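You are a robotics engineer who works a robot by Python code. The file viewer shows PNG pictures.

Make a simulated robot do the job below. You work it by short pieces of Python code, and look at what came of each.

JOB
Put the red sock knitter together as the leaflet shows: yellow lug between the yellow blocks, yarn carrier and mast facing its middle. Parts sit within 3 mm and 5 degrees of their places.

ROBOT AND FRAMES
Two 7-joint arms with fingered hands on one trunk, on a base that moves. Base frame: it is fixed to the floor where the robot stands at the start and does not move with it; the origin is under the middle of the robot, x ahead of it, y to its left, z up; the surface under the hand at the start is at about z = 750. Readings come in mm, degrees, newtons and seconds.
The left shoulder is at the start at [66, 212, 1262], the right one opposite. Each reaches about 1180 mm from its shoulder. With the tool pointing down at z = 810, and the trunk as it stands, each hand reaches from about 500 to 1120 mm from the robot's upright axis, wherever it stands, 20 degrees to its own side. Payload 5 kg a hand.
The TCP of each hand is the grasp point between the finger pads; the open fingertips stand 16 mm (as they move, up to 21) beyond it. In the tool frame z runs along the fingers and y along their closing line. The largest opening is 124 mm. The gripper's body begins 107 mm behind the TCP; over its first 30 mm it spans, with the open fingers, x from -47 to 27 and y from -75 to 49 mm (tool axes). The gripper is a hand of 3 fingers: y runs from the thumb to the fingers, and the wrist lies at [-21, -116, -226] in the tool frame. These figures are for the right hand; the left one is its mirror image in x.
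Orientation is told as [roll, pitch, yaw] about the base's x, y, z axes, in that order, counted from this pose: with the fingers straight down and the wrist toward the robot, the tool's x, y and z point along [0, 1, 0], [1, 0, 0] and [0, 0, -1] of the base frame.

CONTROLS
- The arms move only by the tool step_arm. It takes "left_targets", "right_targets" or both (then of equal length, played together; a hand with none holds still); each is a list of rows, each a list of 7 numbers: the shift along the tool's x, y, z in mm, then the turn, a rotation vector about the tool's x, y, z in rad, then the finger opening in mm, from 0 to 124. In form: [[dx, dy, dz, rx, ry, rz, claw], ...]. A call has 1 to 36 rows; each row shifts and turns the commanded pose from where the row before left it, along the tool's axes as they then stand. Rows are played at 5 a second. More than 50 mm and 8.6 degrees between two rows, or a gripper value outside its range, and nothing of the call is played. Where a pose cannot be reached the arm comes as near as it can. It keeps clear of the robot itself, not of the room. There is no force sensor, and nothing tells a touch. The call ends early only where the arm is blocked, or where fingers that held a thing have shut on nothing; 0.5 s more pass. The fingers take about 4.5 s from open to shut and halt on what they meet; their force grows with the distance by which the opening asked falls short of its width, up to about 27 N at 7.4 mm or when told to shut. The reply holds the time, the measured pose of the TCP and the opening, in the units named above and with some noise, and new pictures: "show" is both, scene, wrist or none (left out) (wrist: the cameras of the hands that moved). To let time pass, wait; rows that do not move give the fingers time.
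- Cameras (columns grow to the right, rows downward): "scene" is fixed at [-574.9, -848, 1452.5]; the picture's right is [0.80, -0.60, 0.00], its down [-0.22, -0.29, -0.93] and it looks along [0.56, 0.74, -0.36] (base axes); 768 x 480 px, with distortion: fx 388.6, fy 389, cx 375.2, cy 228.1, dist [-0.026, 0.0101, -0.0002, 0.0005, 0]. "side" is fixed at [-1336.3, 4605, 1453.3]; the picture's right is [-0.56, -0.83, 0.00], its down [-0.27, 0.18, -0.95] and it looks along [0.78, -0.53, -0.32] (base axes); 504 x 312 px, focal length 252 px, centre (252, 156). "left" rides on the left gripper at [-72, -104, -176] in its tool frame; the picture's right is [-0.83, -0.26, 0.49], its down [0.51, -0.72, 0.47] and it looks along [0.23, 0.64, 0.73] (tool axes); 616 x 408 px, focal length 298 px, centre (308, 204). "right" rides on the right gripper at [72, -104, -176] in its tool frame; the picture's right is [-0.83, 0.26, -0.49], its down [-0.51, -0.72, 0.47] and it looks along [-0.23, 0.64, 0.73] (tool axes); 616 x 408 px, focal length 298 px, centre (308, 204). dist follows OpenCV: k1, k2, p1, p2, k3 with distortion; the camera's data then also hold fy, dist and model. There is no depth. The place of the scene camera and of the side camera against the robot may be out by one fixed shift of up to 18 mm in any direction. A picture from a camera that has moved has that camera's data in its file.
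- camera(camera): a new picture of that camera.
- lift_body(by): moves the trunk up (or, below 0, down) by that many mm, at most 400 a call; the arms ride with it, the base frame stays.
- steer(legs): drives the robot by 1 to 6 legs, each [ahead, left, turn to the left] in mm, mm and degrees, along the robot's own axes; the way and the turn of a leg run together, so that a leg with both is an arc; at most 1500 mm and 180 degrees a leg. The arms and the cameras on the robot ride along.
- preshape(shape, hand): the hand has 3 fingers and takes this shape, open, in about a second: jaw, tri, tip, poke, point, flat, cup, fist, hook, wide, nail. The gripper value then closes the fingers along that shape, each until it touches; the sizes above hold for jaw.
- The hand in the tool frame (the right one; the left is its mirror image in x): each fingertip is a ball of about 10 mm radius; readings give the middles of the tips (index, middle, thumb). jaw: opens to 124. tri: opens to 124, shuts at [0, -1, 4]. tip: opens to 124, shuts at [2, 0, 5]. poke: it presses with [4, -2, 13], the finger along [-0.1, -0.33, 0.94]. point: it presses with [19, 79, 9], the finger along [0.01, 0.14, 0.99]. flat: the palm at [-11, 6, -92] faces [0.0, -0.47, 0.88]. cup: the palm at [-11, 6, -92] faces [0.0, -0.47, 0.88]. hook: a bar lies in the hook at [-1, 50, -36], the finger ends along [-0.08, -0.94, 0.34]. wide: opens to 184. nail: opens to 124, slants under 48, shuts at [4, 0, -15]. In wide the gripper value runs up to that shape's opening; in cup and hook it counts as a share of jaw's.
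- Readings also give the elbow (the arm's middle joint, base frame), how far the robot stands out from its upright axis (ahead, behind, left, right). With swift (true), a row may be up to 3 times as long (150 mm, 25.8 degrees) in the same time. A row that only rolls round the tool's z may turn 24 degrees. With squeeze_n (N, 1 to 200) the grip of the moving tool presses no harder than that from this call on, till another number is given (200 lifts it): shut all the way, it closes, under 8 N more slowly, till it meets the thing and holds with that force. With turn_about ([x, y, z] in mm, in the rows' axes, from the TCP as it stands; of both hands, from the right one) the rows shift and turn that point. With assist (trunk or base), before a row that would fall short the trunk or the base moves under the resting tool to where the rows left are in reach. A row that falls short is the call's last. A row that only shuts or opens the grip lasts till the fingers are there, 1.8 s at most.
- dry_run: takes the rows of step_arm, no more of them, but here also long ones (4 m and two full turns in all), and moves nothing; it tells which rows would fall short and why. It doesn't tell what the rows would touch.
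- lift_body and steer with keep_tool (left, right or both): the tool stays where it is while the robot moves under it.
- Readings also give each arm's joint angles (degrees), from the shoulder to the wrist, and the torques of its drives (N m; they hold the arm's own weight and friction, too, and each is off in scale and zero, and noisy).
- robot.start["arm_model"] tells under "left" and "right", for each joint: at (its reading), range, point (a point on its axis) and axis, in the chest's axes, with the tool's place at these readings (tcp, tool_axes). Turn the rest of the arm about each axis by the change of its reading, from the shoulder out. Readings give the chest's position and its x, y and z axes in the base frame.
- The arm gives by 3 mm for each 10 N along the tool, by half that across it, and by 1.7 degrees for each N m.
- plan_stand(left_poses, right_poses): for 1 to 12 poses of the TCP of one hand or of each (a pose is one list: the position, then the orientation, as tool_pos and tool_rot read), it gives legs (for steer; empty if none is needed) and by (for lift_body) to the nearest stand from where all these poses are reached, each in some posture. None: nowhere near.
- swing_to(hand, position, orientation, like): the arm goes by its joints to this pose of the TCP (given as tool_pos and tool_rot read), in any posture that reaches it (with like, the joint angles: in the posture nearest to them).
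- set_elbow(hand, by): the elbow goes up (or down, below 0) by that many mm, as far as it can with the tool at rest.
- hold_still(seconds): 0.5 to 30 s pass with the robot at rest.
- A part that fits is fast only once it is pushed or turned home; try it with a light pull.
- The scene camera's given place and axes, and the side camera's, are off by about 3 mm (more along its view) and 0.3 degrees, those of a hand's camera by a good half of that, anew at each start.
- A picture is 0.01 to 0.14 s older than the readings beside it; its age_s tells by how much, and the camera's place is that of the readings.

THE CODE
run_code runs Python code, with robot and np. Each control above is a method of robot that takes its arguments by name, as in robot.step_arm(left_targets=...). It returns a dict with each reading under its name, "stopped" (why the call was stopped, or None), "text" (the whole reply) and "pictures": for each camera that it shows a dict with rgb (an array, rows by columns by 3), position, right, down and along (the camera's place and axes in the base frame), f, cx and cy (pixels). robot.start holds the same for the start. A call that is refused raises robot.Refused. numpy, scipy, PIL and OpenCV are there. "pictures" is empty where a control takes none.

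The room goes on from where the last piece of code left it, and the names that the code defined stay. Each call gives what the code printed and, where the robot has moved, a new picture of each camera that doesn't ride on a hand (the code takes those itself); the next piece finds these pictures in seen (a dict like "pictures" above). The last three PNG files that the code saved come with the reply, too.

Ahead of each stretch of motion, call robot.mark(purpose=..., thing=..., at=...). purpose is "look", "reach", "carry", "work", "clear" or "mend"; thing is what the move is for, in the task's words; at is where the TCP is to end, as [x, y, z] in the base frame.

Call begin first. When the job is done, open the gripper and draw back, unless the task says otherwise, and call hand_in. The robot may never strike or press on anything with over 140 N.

Request:
begin()

```text
The code runs in /workdir/runs/start0.
t: 0.0
left_tool_pos: [509.8, 531.3, 1063.9]
left_tool_rot: [0.0, 0.0, 0.0]
left_width: 123.7
left_shape: jaw
left_fingertips: [[-10.1, 71.6, 3.3], [15.7, 71.6, 5.0], [-0.4, -71.8, 2.6]]
left_joint angles: [15.3, 56.7, 39.0, 127.3, 64.8, -93.6, 13.4]
left_joint torques: [12.6, 31.23, 11.1, 3.52, 0.08, 1.33, -0.08]
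left_elbow: [53.8, 622.9, 1016.2]
right_tool_pos: [814.2, 23.6, 1074.7]
right_tool_rot: [0.1, -0.1, 0.0]
right_width: 123.8
right_shape: jaw
right_fingertips: [[9.3, 71.3, 4.0], [-15.9, 72.8, 5.9], [0.9, -71.9, 2.1]]
right_joint angles: [80.6, 7.5, -35.4, 96.1, 17.3, -106.6, 37.6]
right_joint torques: [40.65, 0.35, 9.95, 11.49, -0.07, 1.57, 0.63]
right_elbow: [474.7, -255.3, 1015.4]
trunk travel left (down, up): [-455.0, 108.0]
robot x, y, heading: [-1.9, 0.1, 0.0]
stands out: [910.0, 260.0, 710.0, 335.0]
chest position: [48.7, 0.3, 1269.5]
chest axes: [[0.9051, 0.0, -0.4252], [0.0, 1.0, 0.0], [0.4252, 0.0, 0.9051]]
at 0 s; pictures: scene, side
```

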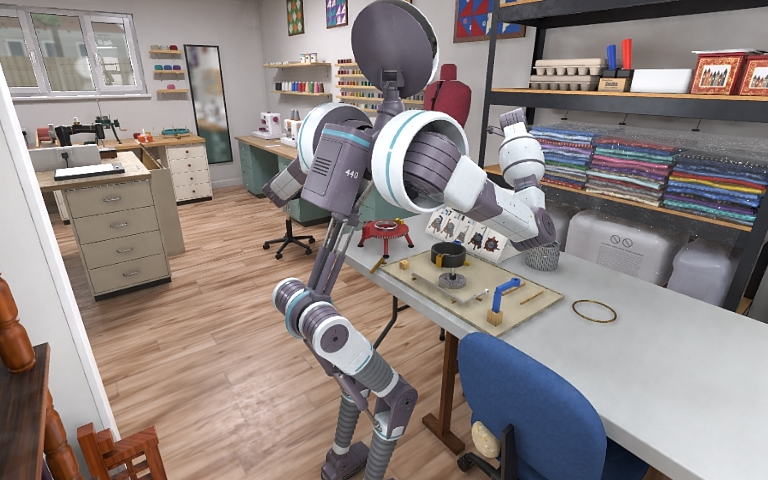

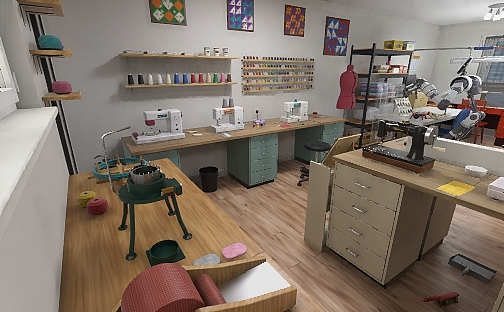

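```python
from PIL import Image
import cv2
print(robot.start.keys())
print(robot.start['arm_model'])
P={}
for c in ['scene','left','right']:
    r=robot.camera(camera=c)
    P[c]=r['pictures'][c]
    print({k:v for k,v in P[c].items() if k!='rgb'})
def save(img,name,s=2,box=None):
    im=Image.fromarray(img)
    if box: im=im.crop(box)
    im=im.resize((int(im.width*s),int(im.height*s)),Image.BICUBIC)
    im.save(name)
save(P['scene']['rgb'],'a.png',5,(340,190,630,350))
save(P['left']['rgb'],'b.png',2)
save(P['right']['rgb'],'c.png',2)
```

```text
dict_keys(['stopped', 'text', 't', 'left_tool_pos', 'left_tool_rot', 'left_width', 'left_shape', 'left_fingertips', 'left_joint angles', 'left_joint torques', 'left_elbow', 'right_tool_pos', 'right_tool_rot', 'right_width', 'right_shape', 'right_fingertips', 'right_joint angles', 'right_joint torques', 'right_elbow', 'trunk travel left (down, up)', 'robot x, y, heading', 'stands out', 'chest position', 'chest axes', 'pictures', 'arm_model'])
{'left': {'at': [15.29, 56.7, 38.98, 127.28, 64.84, -93.55, 13.41], 'range': [[-66.0, 170.0], [-23.0, 147.0], [-147.0, 147.0], [2.0, 144.0], [-164.0, 164.0], [-115.0, 115.0], [-172.0, 172.0]], 'point': [[20.0, 127.9, 0.0], [20.0, 211.7, 0.0], [40.8, 331.7, -76.0], [111.2, 624.0, -227.8], [185.0, 622.7, -102.1], [304.7, 553.2, 164.4], [353.3, 553.1, 138.7]], 'axis': [[0.0, -1.0, 0.0], [0.9646, 0.0, 0.2637], [-0.1448, -0.8358, 0.5296], [0.7781, -0.4268, -0.4609], [-0.3986, 0.2314, -0.8874], [-0.1085, -0.9727, -0.205], [-0.8842, 0.0002, 0.4671]], 'slides': [False, False, False, False, False, False, False], 'tcp': [505.3, 531.8, 9.5], 'tool_axes': [[0.0002, 1.0, -0.0002], [0.9052, -0.0001, 0.4251], [0.4251, -0.0002, -0.9052]]}, 'right': {'at': [80.61, 7.54, -35.38, 96.13, 17.27, -106.57, 37.59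], 'range': [[-66.0, 170.0], [-23.0, 147.0], [-147.0, 147.0], [2.0, 144.0], [-164.0, 164.0], [-115.0, 115.0], [-172.0, 172.0]], 'point': [[20.0, -128.0, 0.0], [20.0, -211.7, 0.0], [160.4, -230.6, -23.2], [495.4, -253.9, -49.0], [545.6, -173.7, 62.0], [576.3, 1.9, 303.7], [625.0, 1.9, 278.0]], 'axis': [[0.0, -1.0, 0.0], [-0.1632, 0.0, -0.9866], [0.9781, -0.1312, -0.1618], [-0.011, -0.8083, 0.5887], [0.1024, 0.5847, 0.8047], [0.2849, -0.7924, 0.5395], [0.8843, 0.0, -0.467]], 'slides': [False, False, False, False, False, False, False], 'tcp': [777.0, 23.2, 148.8], 'tool_axes': [[0.0, 1.0, -0.0001], [0.9051, 0.0001, 0.4252], [0.4252, -0.0001, -0.9051]]}}
{'position': array([-574.9, -848. , 1452.5]), 'right': array([ 0.7979, -0.6029,  0.    ]), 'down': array([-0.2195, -0.2904, -0.9314]), 'along': array([ 0.5615,  0.7431, -0.364 ]), 'f': 388.6, 'cx': 375.2, 'cy': 228.1, 'fy': 389.0, 'dist': array([-0.026 ,  0.0101, -0.0002,  0.0005,  0.    ]), 'model': 'radial', 'age_s': 0.028}
{'position': array([ 405.3,  459.4, 1241.6]), 'right': array([-0.2614, -0.8308, -0.4914]), 'down': array([-0.7211,  0.5065, -0.4727]), 'along': array([ 0.6417,  0.2307, -0.7315]), 'f': 298.1, 'cx': 308.0, 'cy': 204.0, 'age_s': 0.047}
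{'position': array([ 710.3,   94.7, 1251.5]), 'right': array([ 0.2615, -0.8304,  0.4921]), 'down': array([-0.7213, -0.5068, -0.472 ]), 'along': array([ 0.6414, -0.2315, -0.7315]), 'f': 298.1, 'cx': 308.0, 'cy': 204.0, 'age_s': 0.045}
at 0 s; pictures: a.png, b.png, c.png
```

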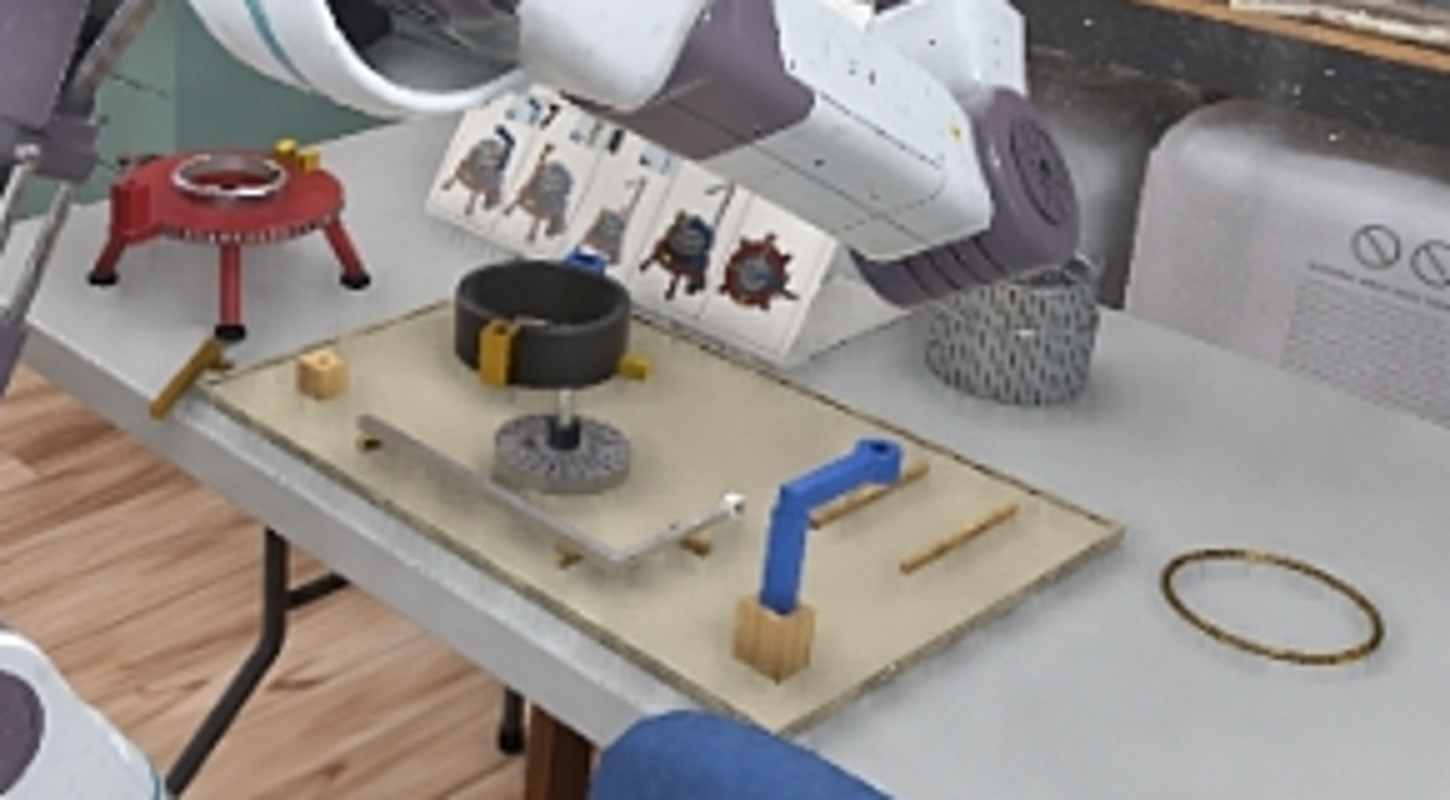

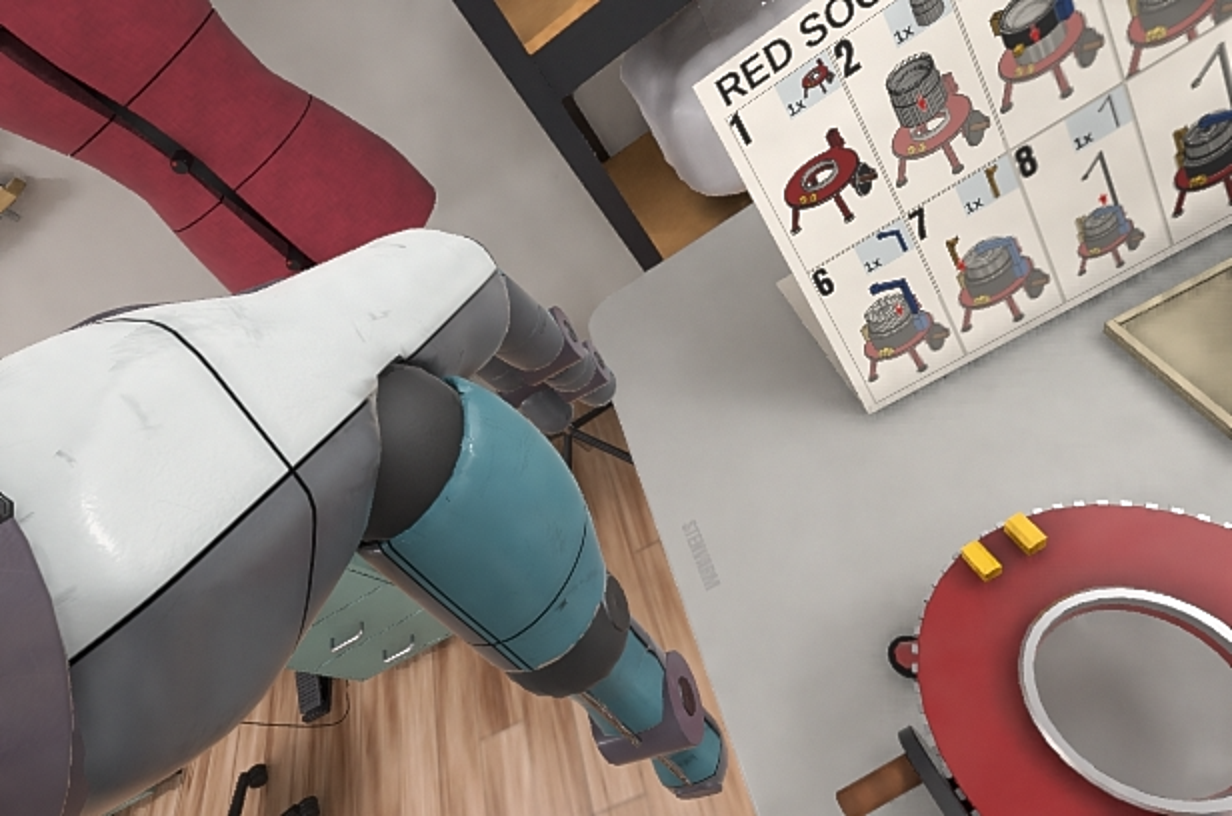

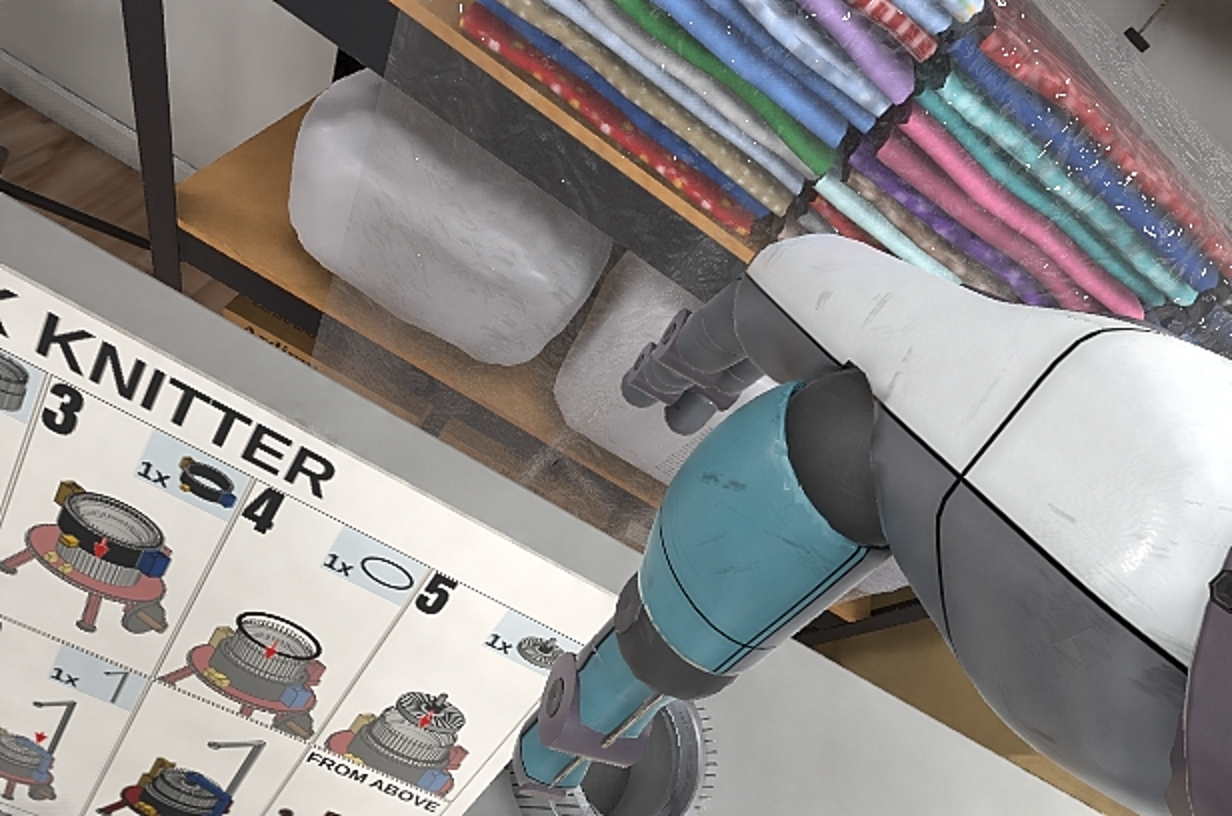

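```python
def avg(c,n=6):
    ps=[robot.camera(camera=c)['pictures'][c] for i in range(n)]
    p=dict(ps[0]); p['rgb']=np.mean([q['rgb'].astype(float) for q in ps],0).round().astype(np.uint8)
    for k in ['position','right','down','along']: p[k]=np.mean([q[k] for q in ps],0)
    return p
for c in ['scene','left','right']: P[c]=avg(c,8)
P0=dict(P)
def save(img,name,s=2,box=None):
    im=Image.fromarray(img)
    if box: im=im.crop(box)
    im=im.resize((int(im.width*s),int(im.height*s)),Image.LANCZOS)
    im.save(name)
save(P['left']['rgb'],'a.png',5,(340,0,616,220))
save(P['right']['rgb'],'b.png',4,(0,130,380,408))
save(P['scene']['rgb'],'c.png',8,(350,200,530,320))
```

```text
at 0 s; pictures: a.png, b.png, c.png
```

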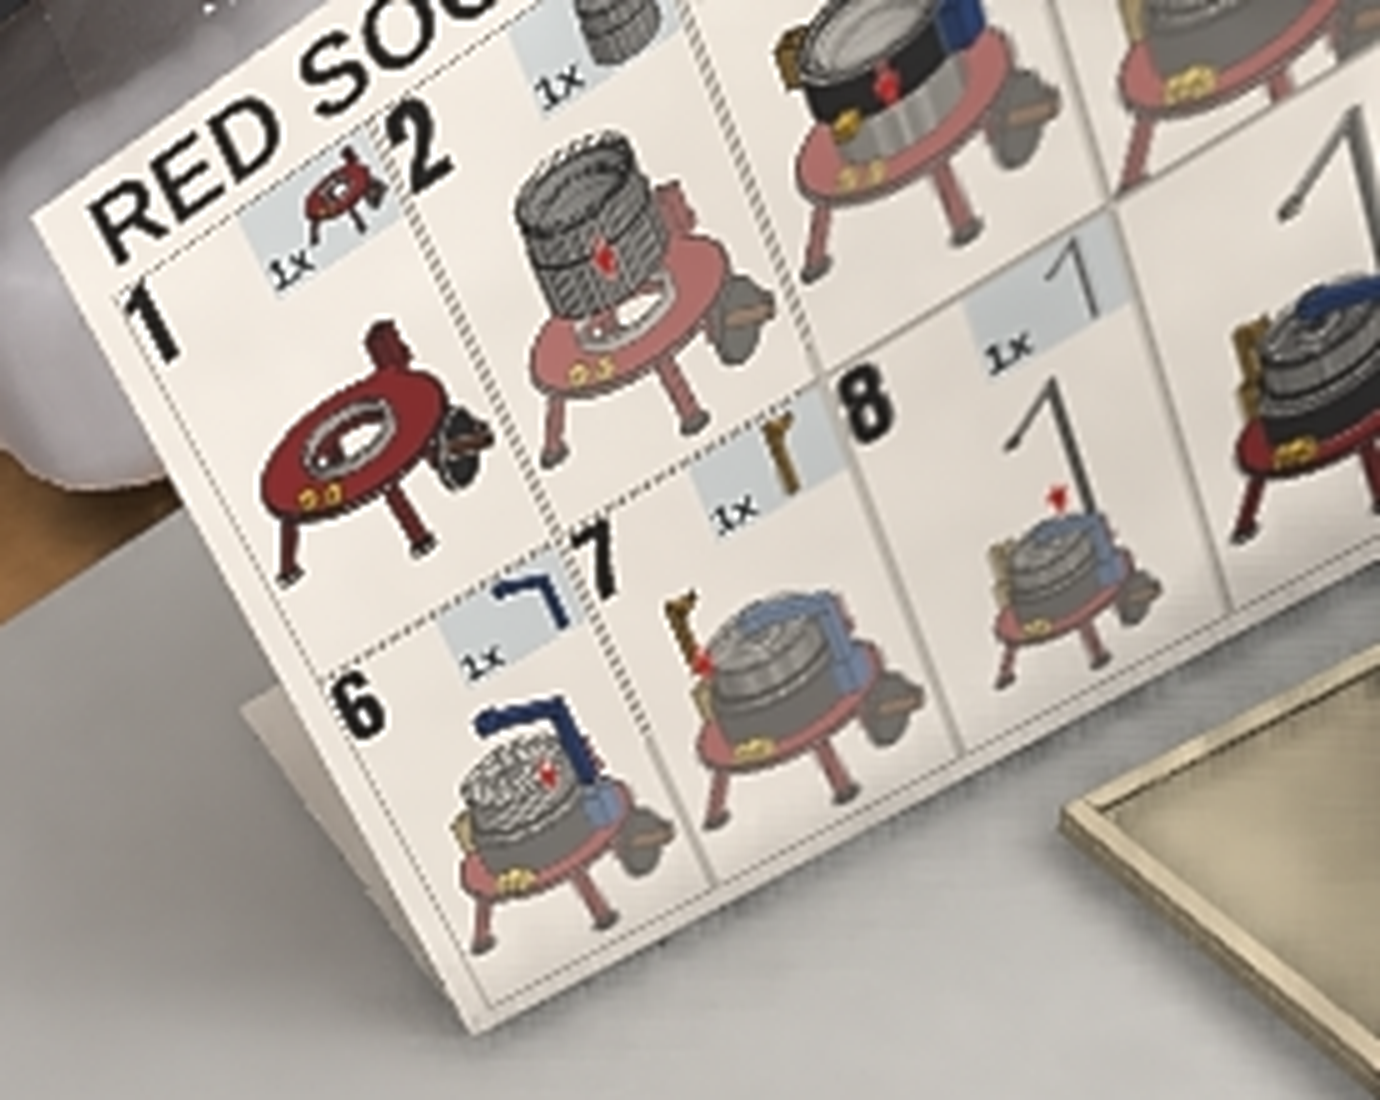

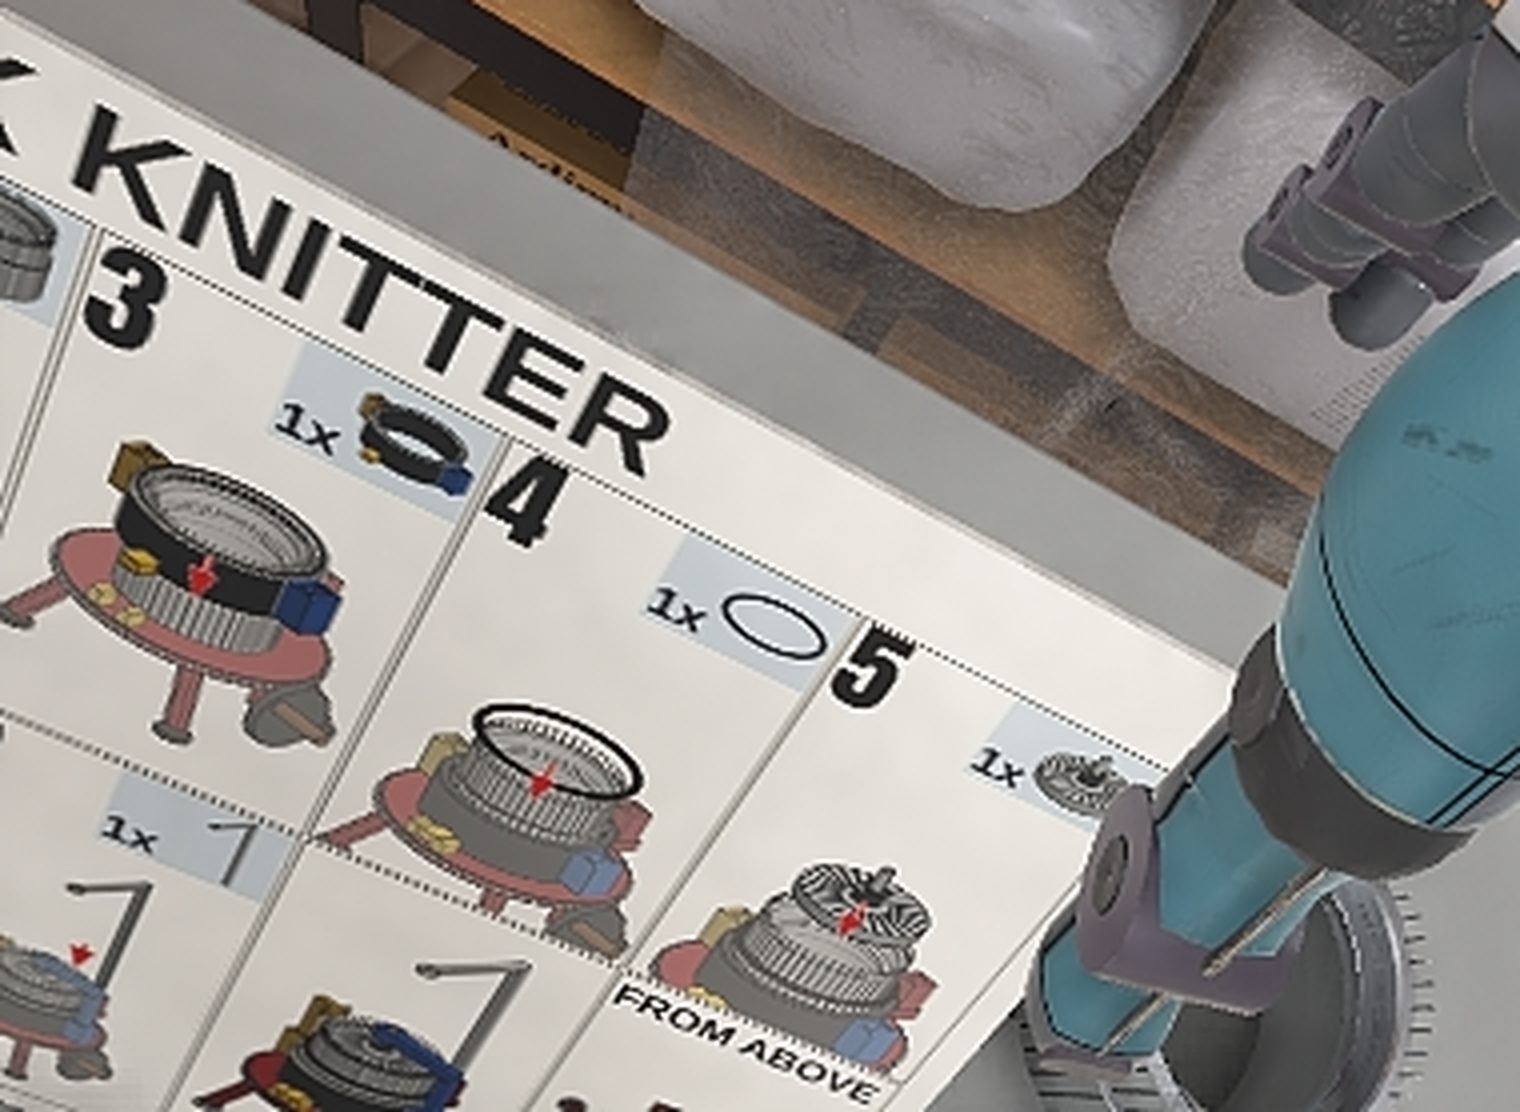

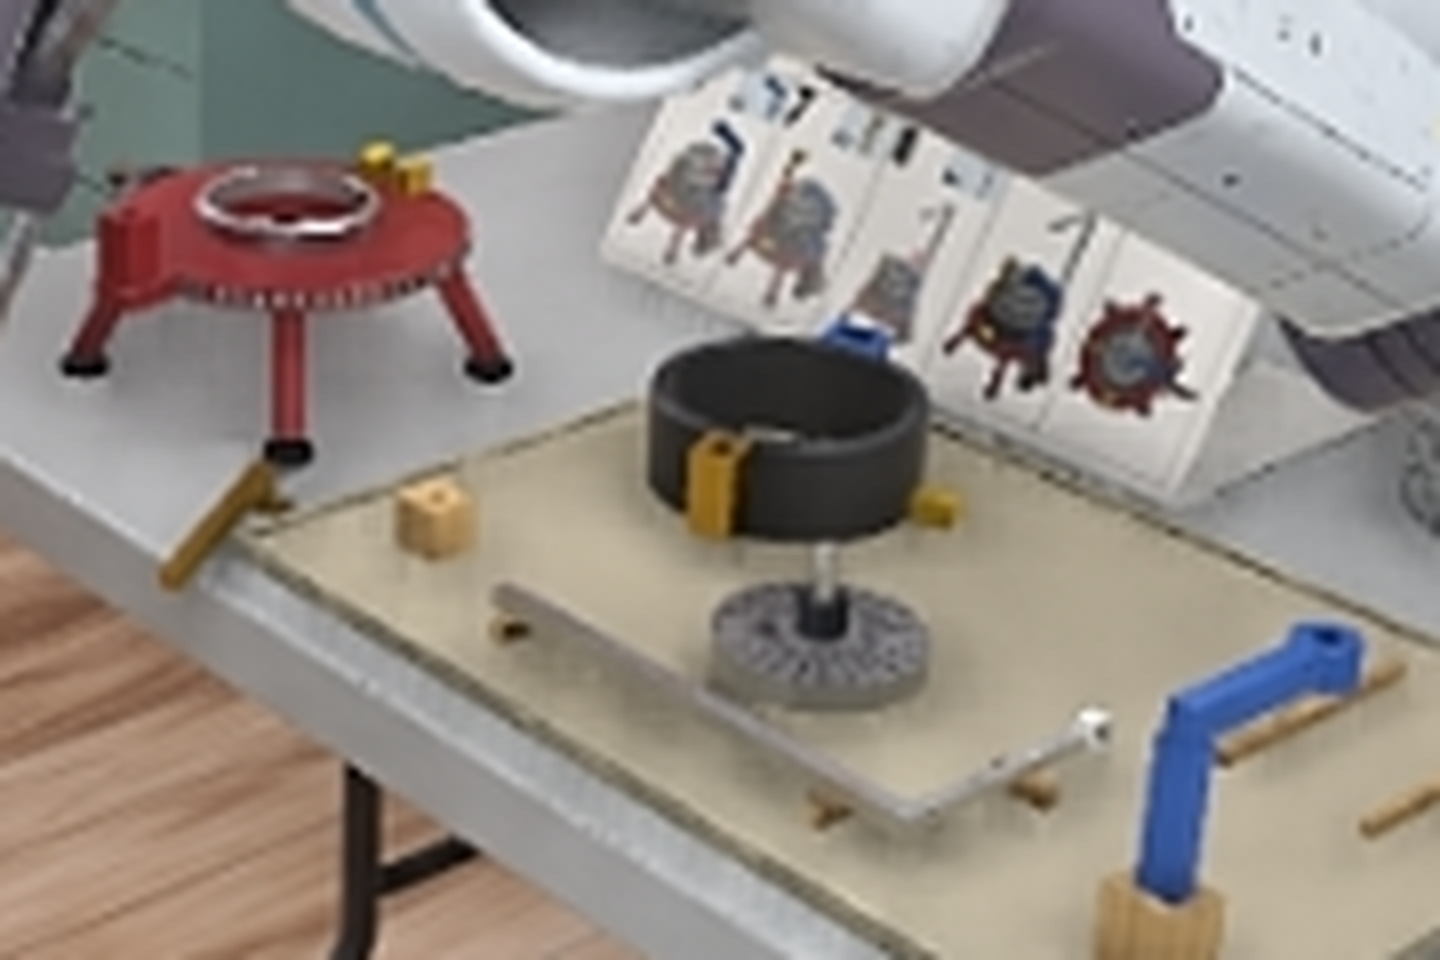

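```python
from scipy.spatial.transform import Rotation as Rot
np.set_printoptions(precision=1,suppress=True)
def Kof(p): return np.array([[p['f'],0,p['cx']],[0,p.get('fy',p['f']),p['cy']],[0,0,1.]])
def Rc(p):
    M=np.array([p['right'],p['down'],p['along']],float)
    u,s,vt=np.linalg.svd(M); return u@vt
def ray(p,uv):
    uv=np.array(uv,float).reshape(-1,1,2)
    n=cv2.undistortPoints(uv,Kof(p),np.array(p.get('dist',np.zeros(5)),float)).reshape(-1,2)
    d=np.c_[n,np.ones(len(n))]@Rc(p)
    d/=np.linalg.norm(d,axis=1)[:,None]
    return d
def bp(p,uv,z):
    d=ray(p,uv); o=np.array(p['position'],float)
    X=o+d*((z-o[2])/d[:,2])[:,None]
    return X[0] if len(X)==1 else X
def proj(p,X):
    X=np.array(X,float).reshape(-1,3)
    c=(X-p['position'])@Rc(p).T
    uv,_=cv2.projectPoints(c,np.zeros(3),np.zeros(3),Kof(p),np.array(p.get('dist',np.zeros(5)),float))
    uv=uv.reshape(-1,2)
    return uv[0] if len(uv)==1 else uv
def tri(obs):
    A=np.zeros((3,3));b=np.zeros(3)
    for p,uv in obs:
        d=ray(p,uv)[0];M=np.eye(3)-np.outer(d,d);A+=M;b+=M@p['position']
    X=np.linalg.solve(A,b)
    return X,[np.round(proj(p,X)-uv,1) for p,uv in obs]
def ortho(p,z,xr,yr,s=2,grid=50):
    # top view: up=+x, left=+y
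    xs=np.arange(xr[1],xr[0],-1/s); ys=np.arange(yr[1],yr[0],-1/s)
    Y,X=np.meshgrid(ys,xs)
    pts=np.c_[X.ravel(),Y.ravel(),np.full(X.size,z)]
    c=(pts-p['position'])@Rc(p).T
    x=c[:,0]/c[:,2];y=c[:,1]/c[:,2]
    k1,k2,p1,p2,k3=p.get('dist',np.zeros(5))
    r2=x*x+y*y; f=1+k1*r2+k2*r2*r2
    u=(x*f+2*p1*x*y+p2*(r2+2*x*x))*p['f']+p['cx']; v=(y*f+p1*(r2+2*y*y)+2*p2*x*y)*p.get('fy',p['f'])+p['cy']
    u[c[:,2]<=0]=-100
    im=cv2.remap(p['rgb'],u.reshape(X.shape).astype(np.float32),v.reshape(X.shape).astype(np.float32),cv2.INTER_CUBIC)
    im=np.ascontiguousarray(im)
    if grid:
        ov=im.copy()
        for gx in range(int(np.ceil(xr[0]/grid))*grid,int(xr[1])+1,grid):
            r=int(round((xr[1]-gx)*s)); cv2.line(ov,(0,r),(im.shape[1],r),(0,255,255),1); cv2.putText(im,str(gx),(2,r-2),0,0.45,(255,0,255),1);cv2.putText(ov,str(gx),(2,r-2),0,0.45,(255,0,255),1)
        for gy in range(int(np.ceil(yr[0]/grid))*grid,int(yr[1])+1,grid):
            r=int(round((yr[1]-gy)*s)); cv2.line(ov,(r,0),(r,im.shape[0]),(0,255,255),1); cv2.putText(im,str(gy),(r+2,12),0,0.45,(255,0,255),1);cv2.putText(ov,str(gy),(r+2,12),0,0.45,(255,0,255),1)
        im=cv2.addWeighted(im,0.7,ov,0.3,0)
    return im
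S=P['scene']
save(ortho(S,750,(200,1100),(-650,650),1.1),'a.png',1)
save(S['rgb'],'b.png',10,(500,230,640,340))
save(S['rgb'],'c.png',16,(355,235,425,290))
```

```text
at 0 s; pictures: a.png, b.png, c.png
```

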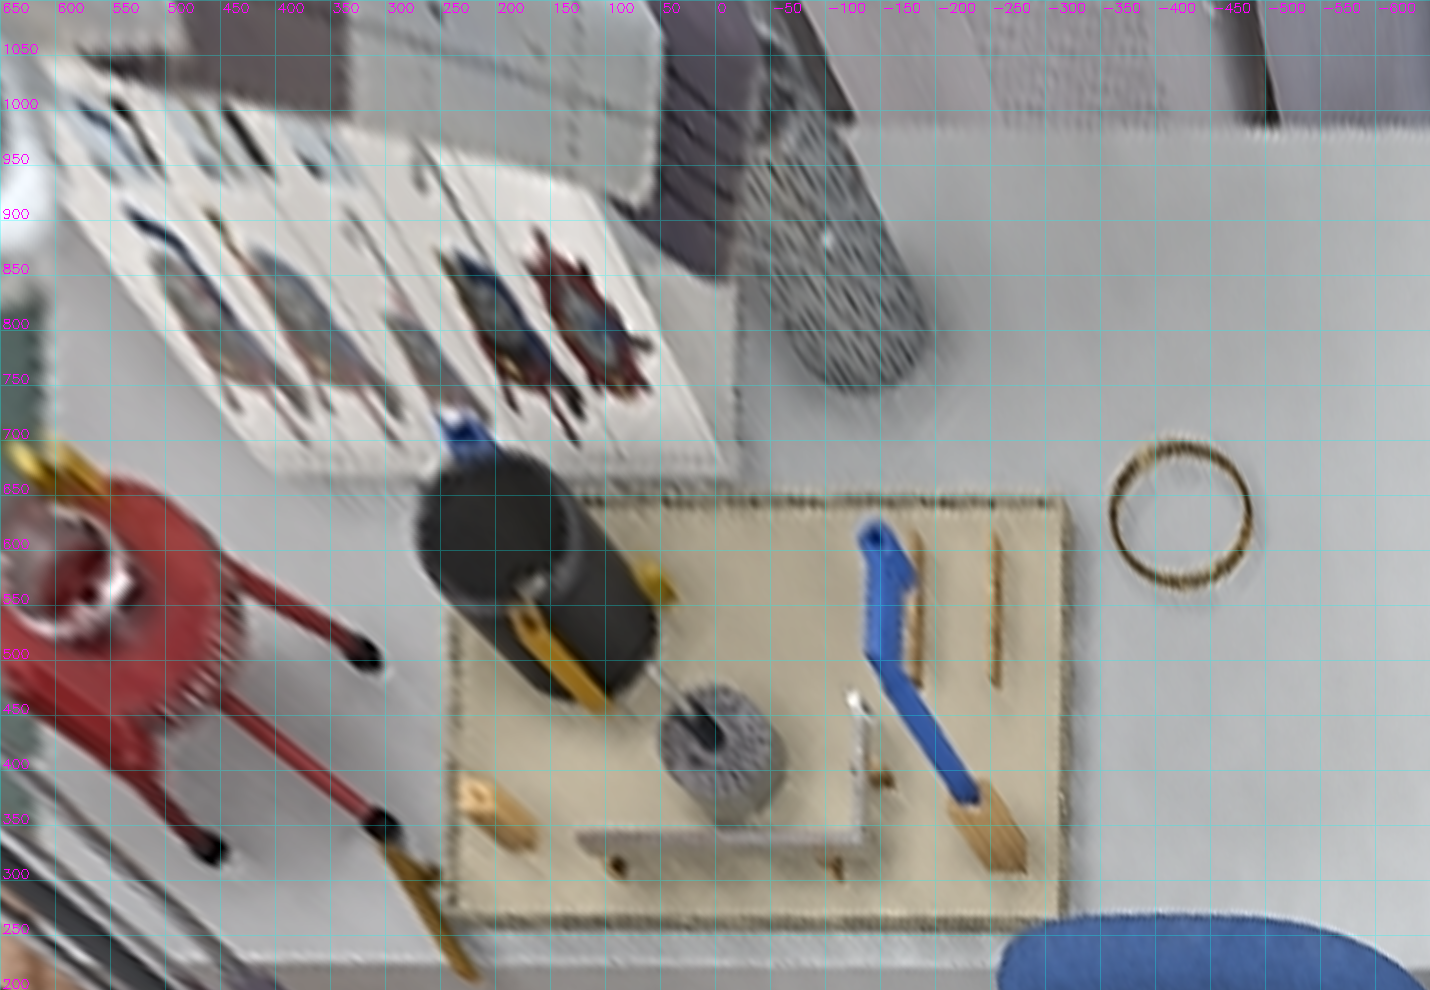

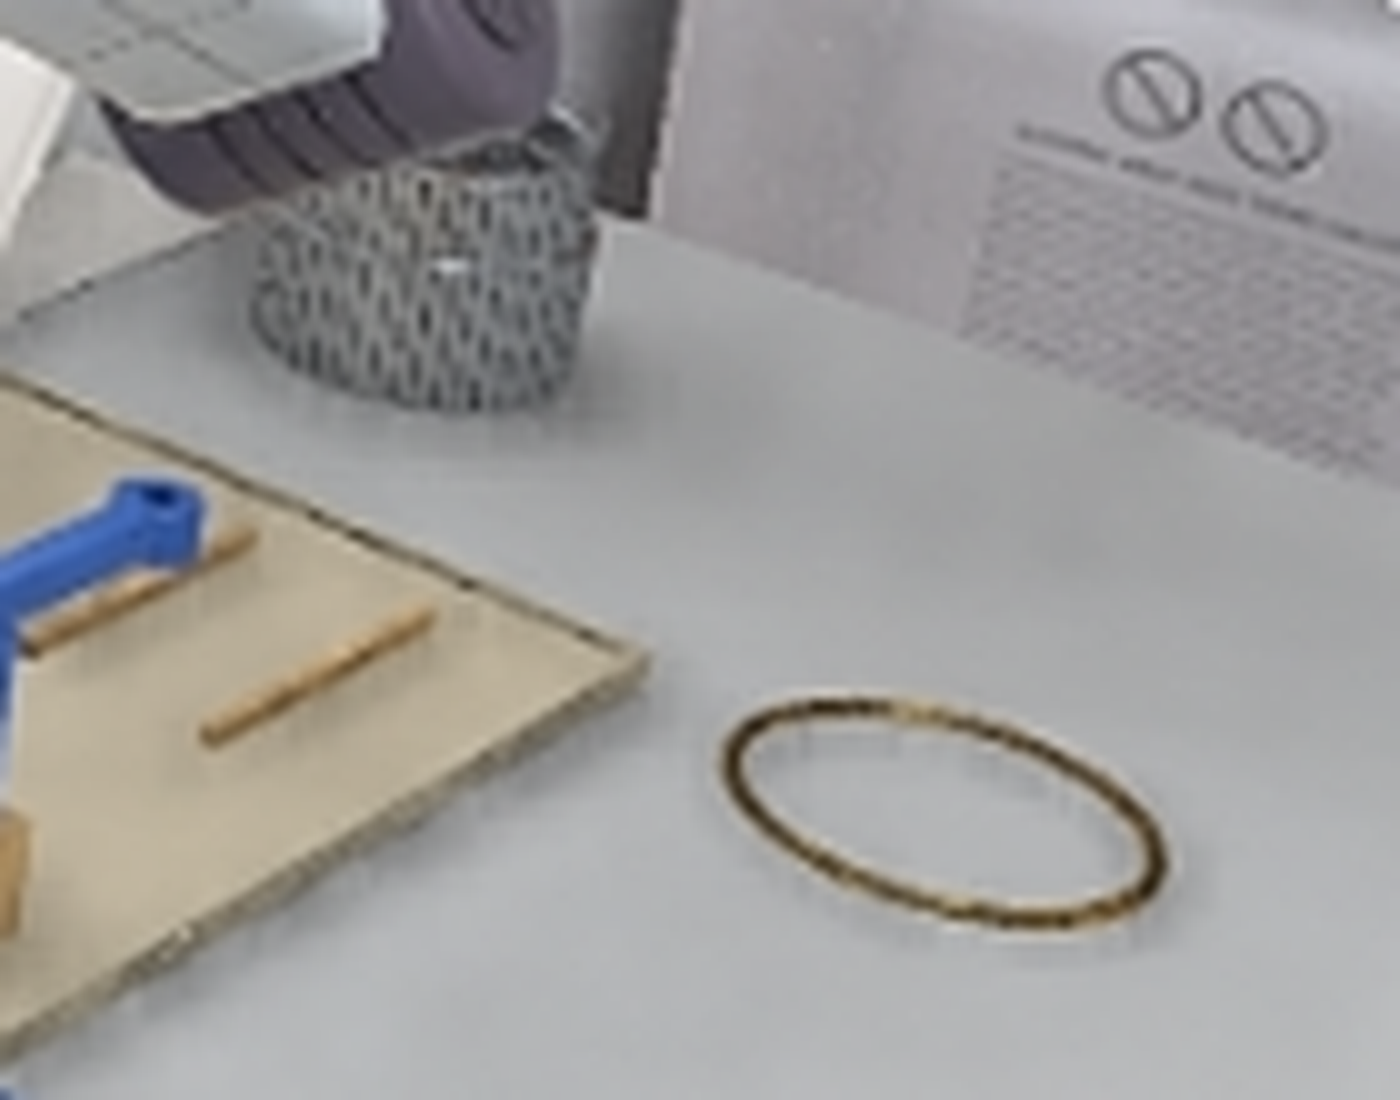

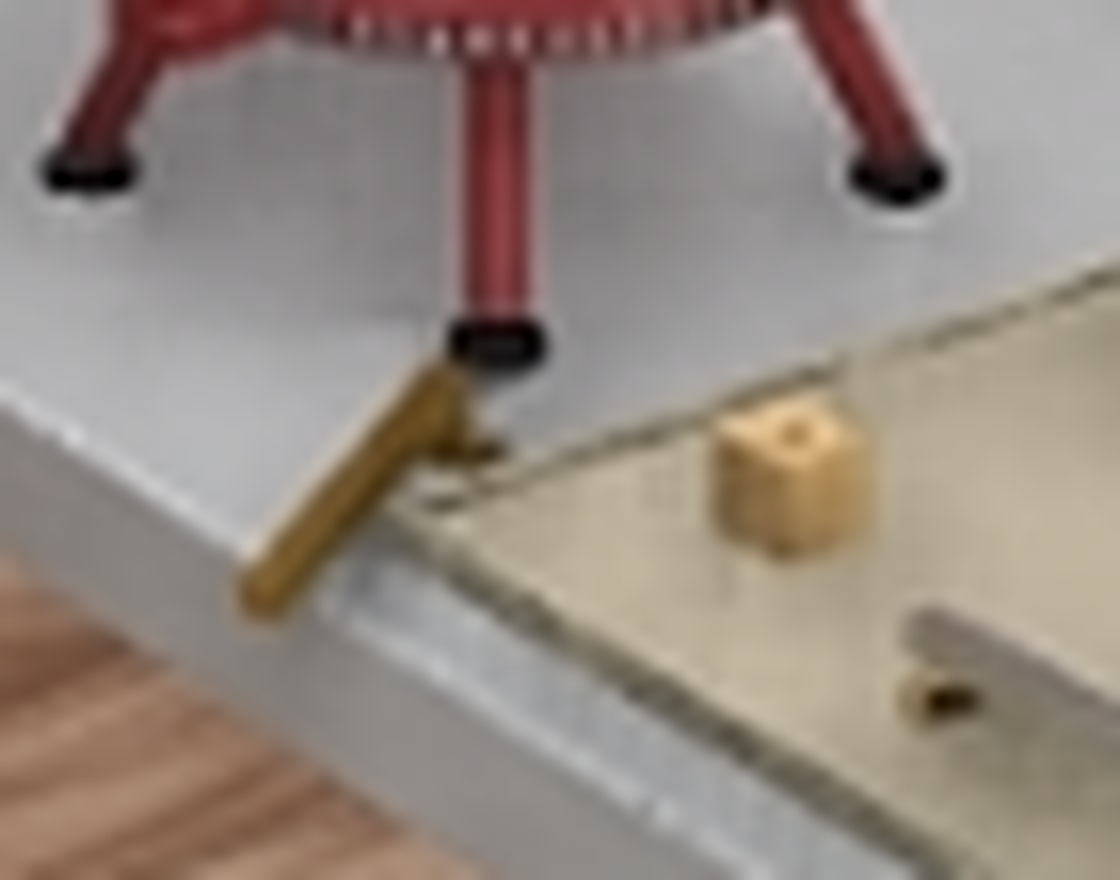

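```python
L=P['left'];Rr=P['right']
print('blockA',tri([(L,(490,280)),(S,(350+378/8-.5,200+150/8-.5))]))
print('blockB',tri([(L,(512,265.5)),(S,(350+415/8-.5,200+163/8-.5))]))
print('leaf corner',tri([(L,(340+475/5-.5,1033/5-.5)),(S,(350+603/8-.5,200+258/8-.5))]))
print(bp(L,(340+475/5-.5,1033/5-.5),750),bp(L,(340+1063/5-.5,830/5-.5),750))
save(ortho(L,860,(300,700),(200,620),2.5),'a.png',1)
save(ortho(S,0,(-1000,800),(-600,1600),0.5,200),'b.png',1)
save(ortho(Rr,850,(650,1000),(-300,100),2.5),'c.png',1)
```

```text
blockA (array([502.9, 411.7, 854.5]), [array([0. , 2.8]), array([ 0.7, -0.2])])
blockB (array([506.8, 383.8, 854.2]), [array([0.1, 3. ]), array([ 0.7, -0.2])])
leaf corner (array([674.3, 400.1, 751.9]), [array([0.1, 2.2]), array([ 0.7, -0.4])])
[679.2 397.8 750. ] [643.9 223.4 750. ]
at 0 s; pictures: a.png, b.png, c.png
```

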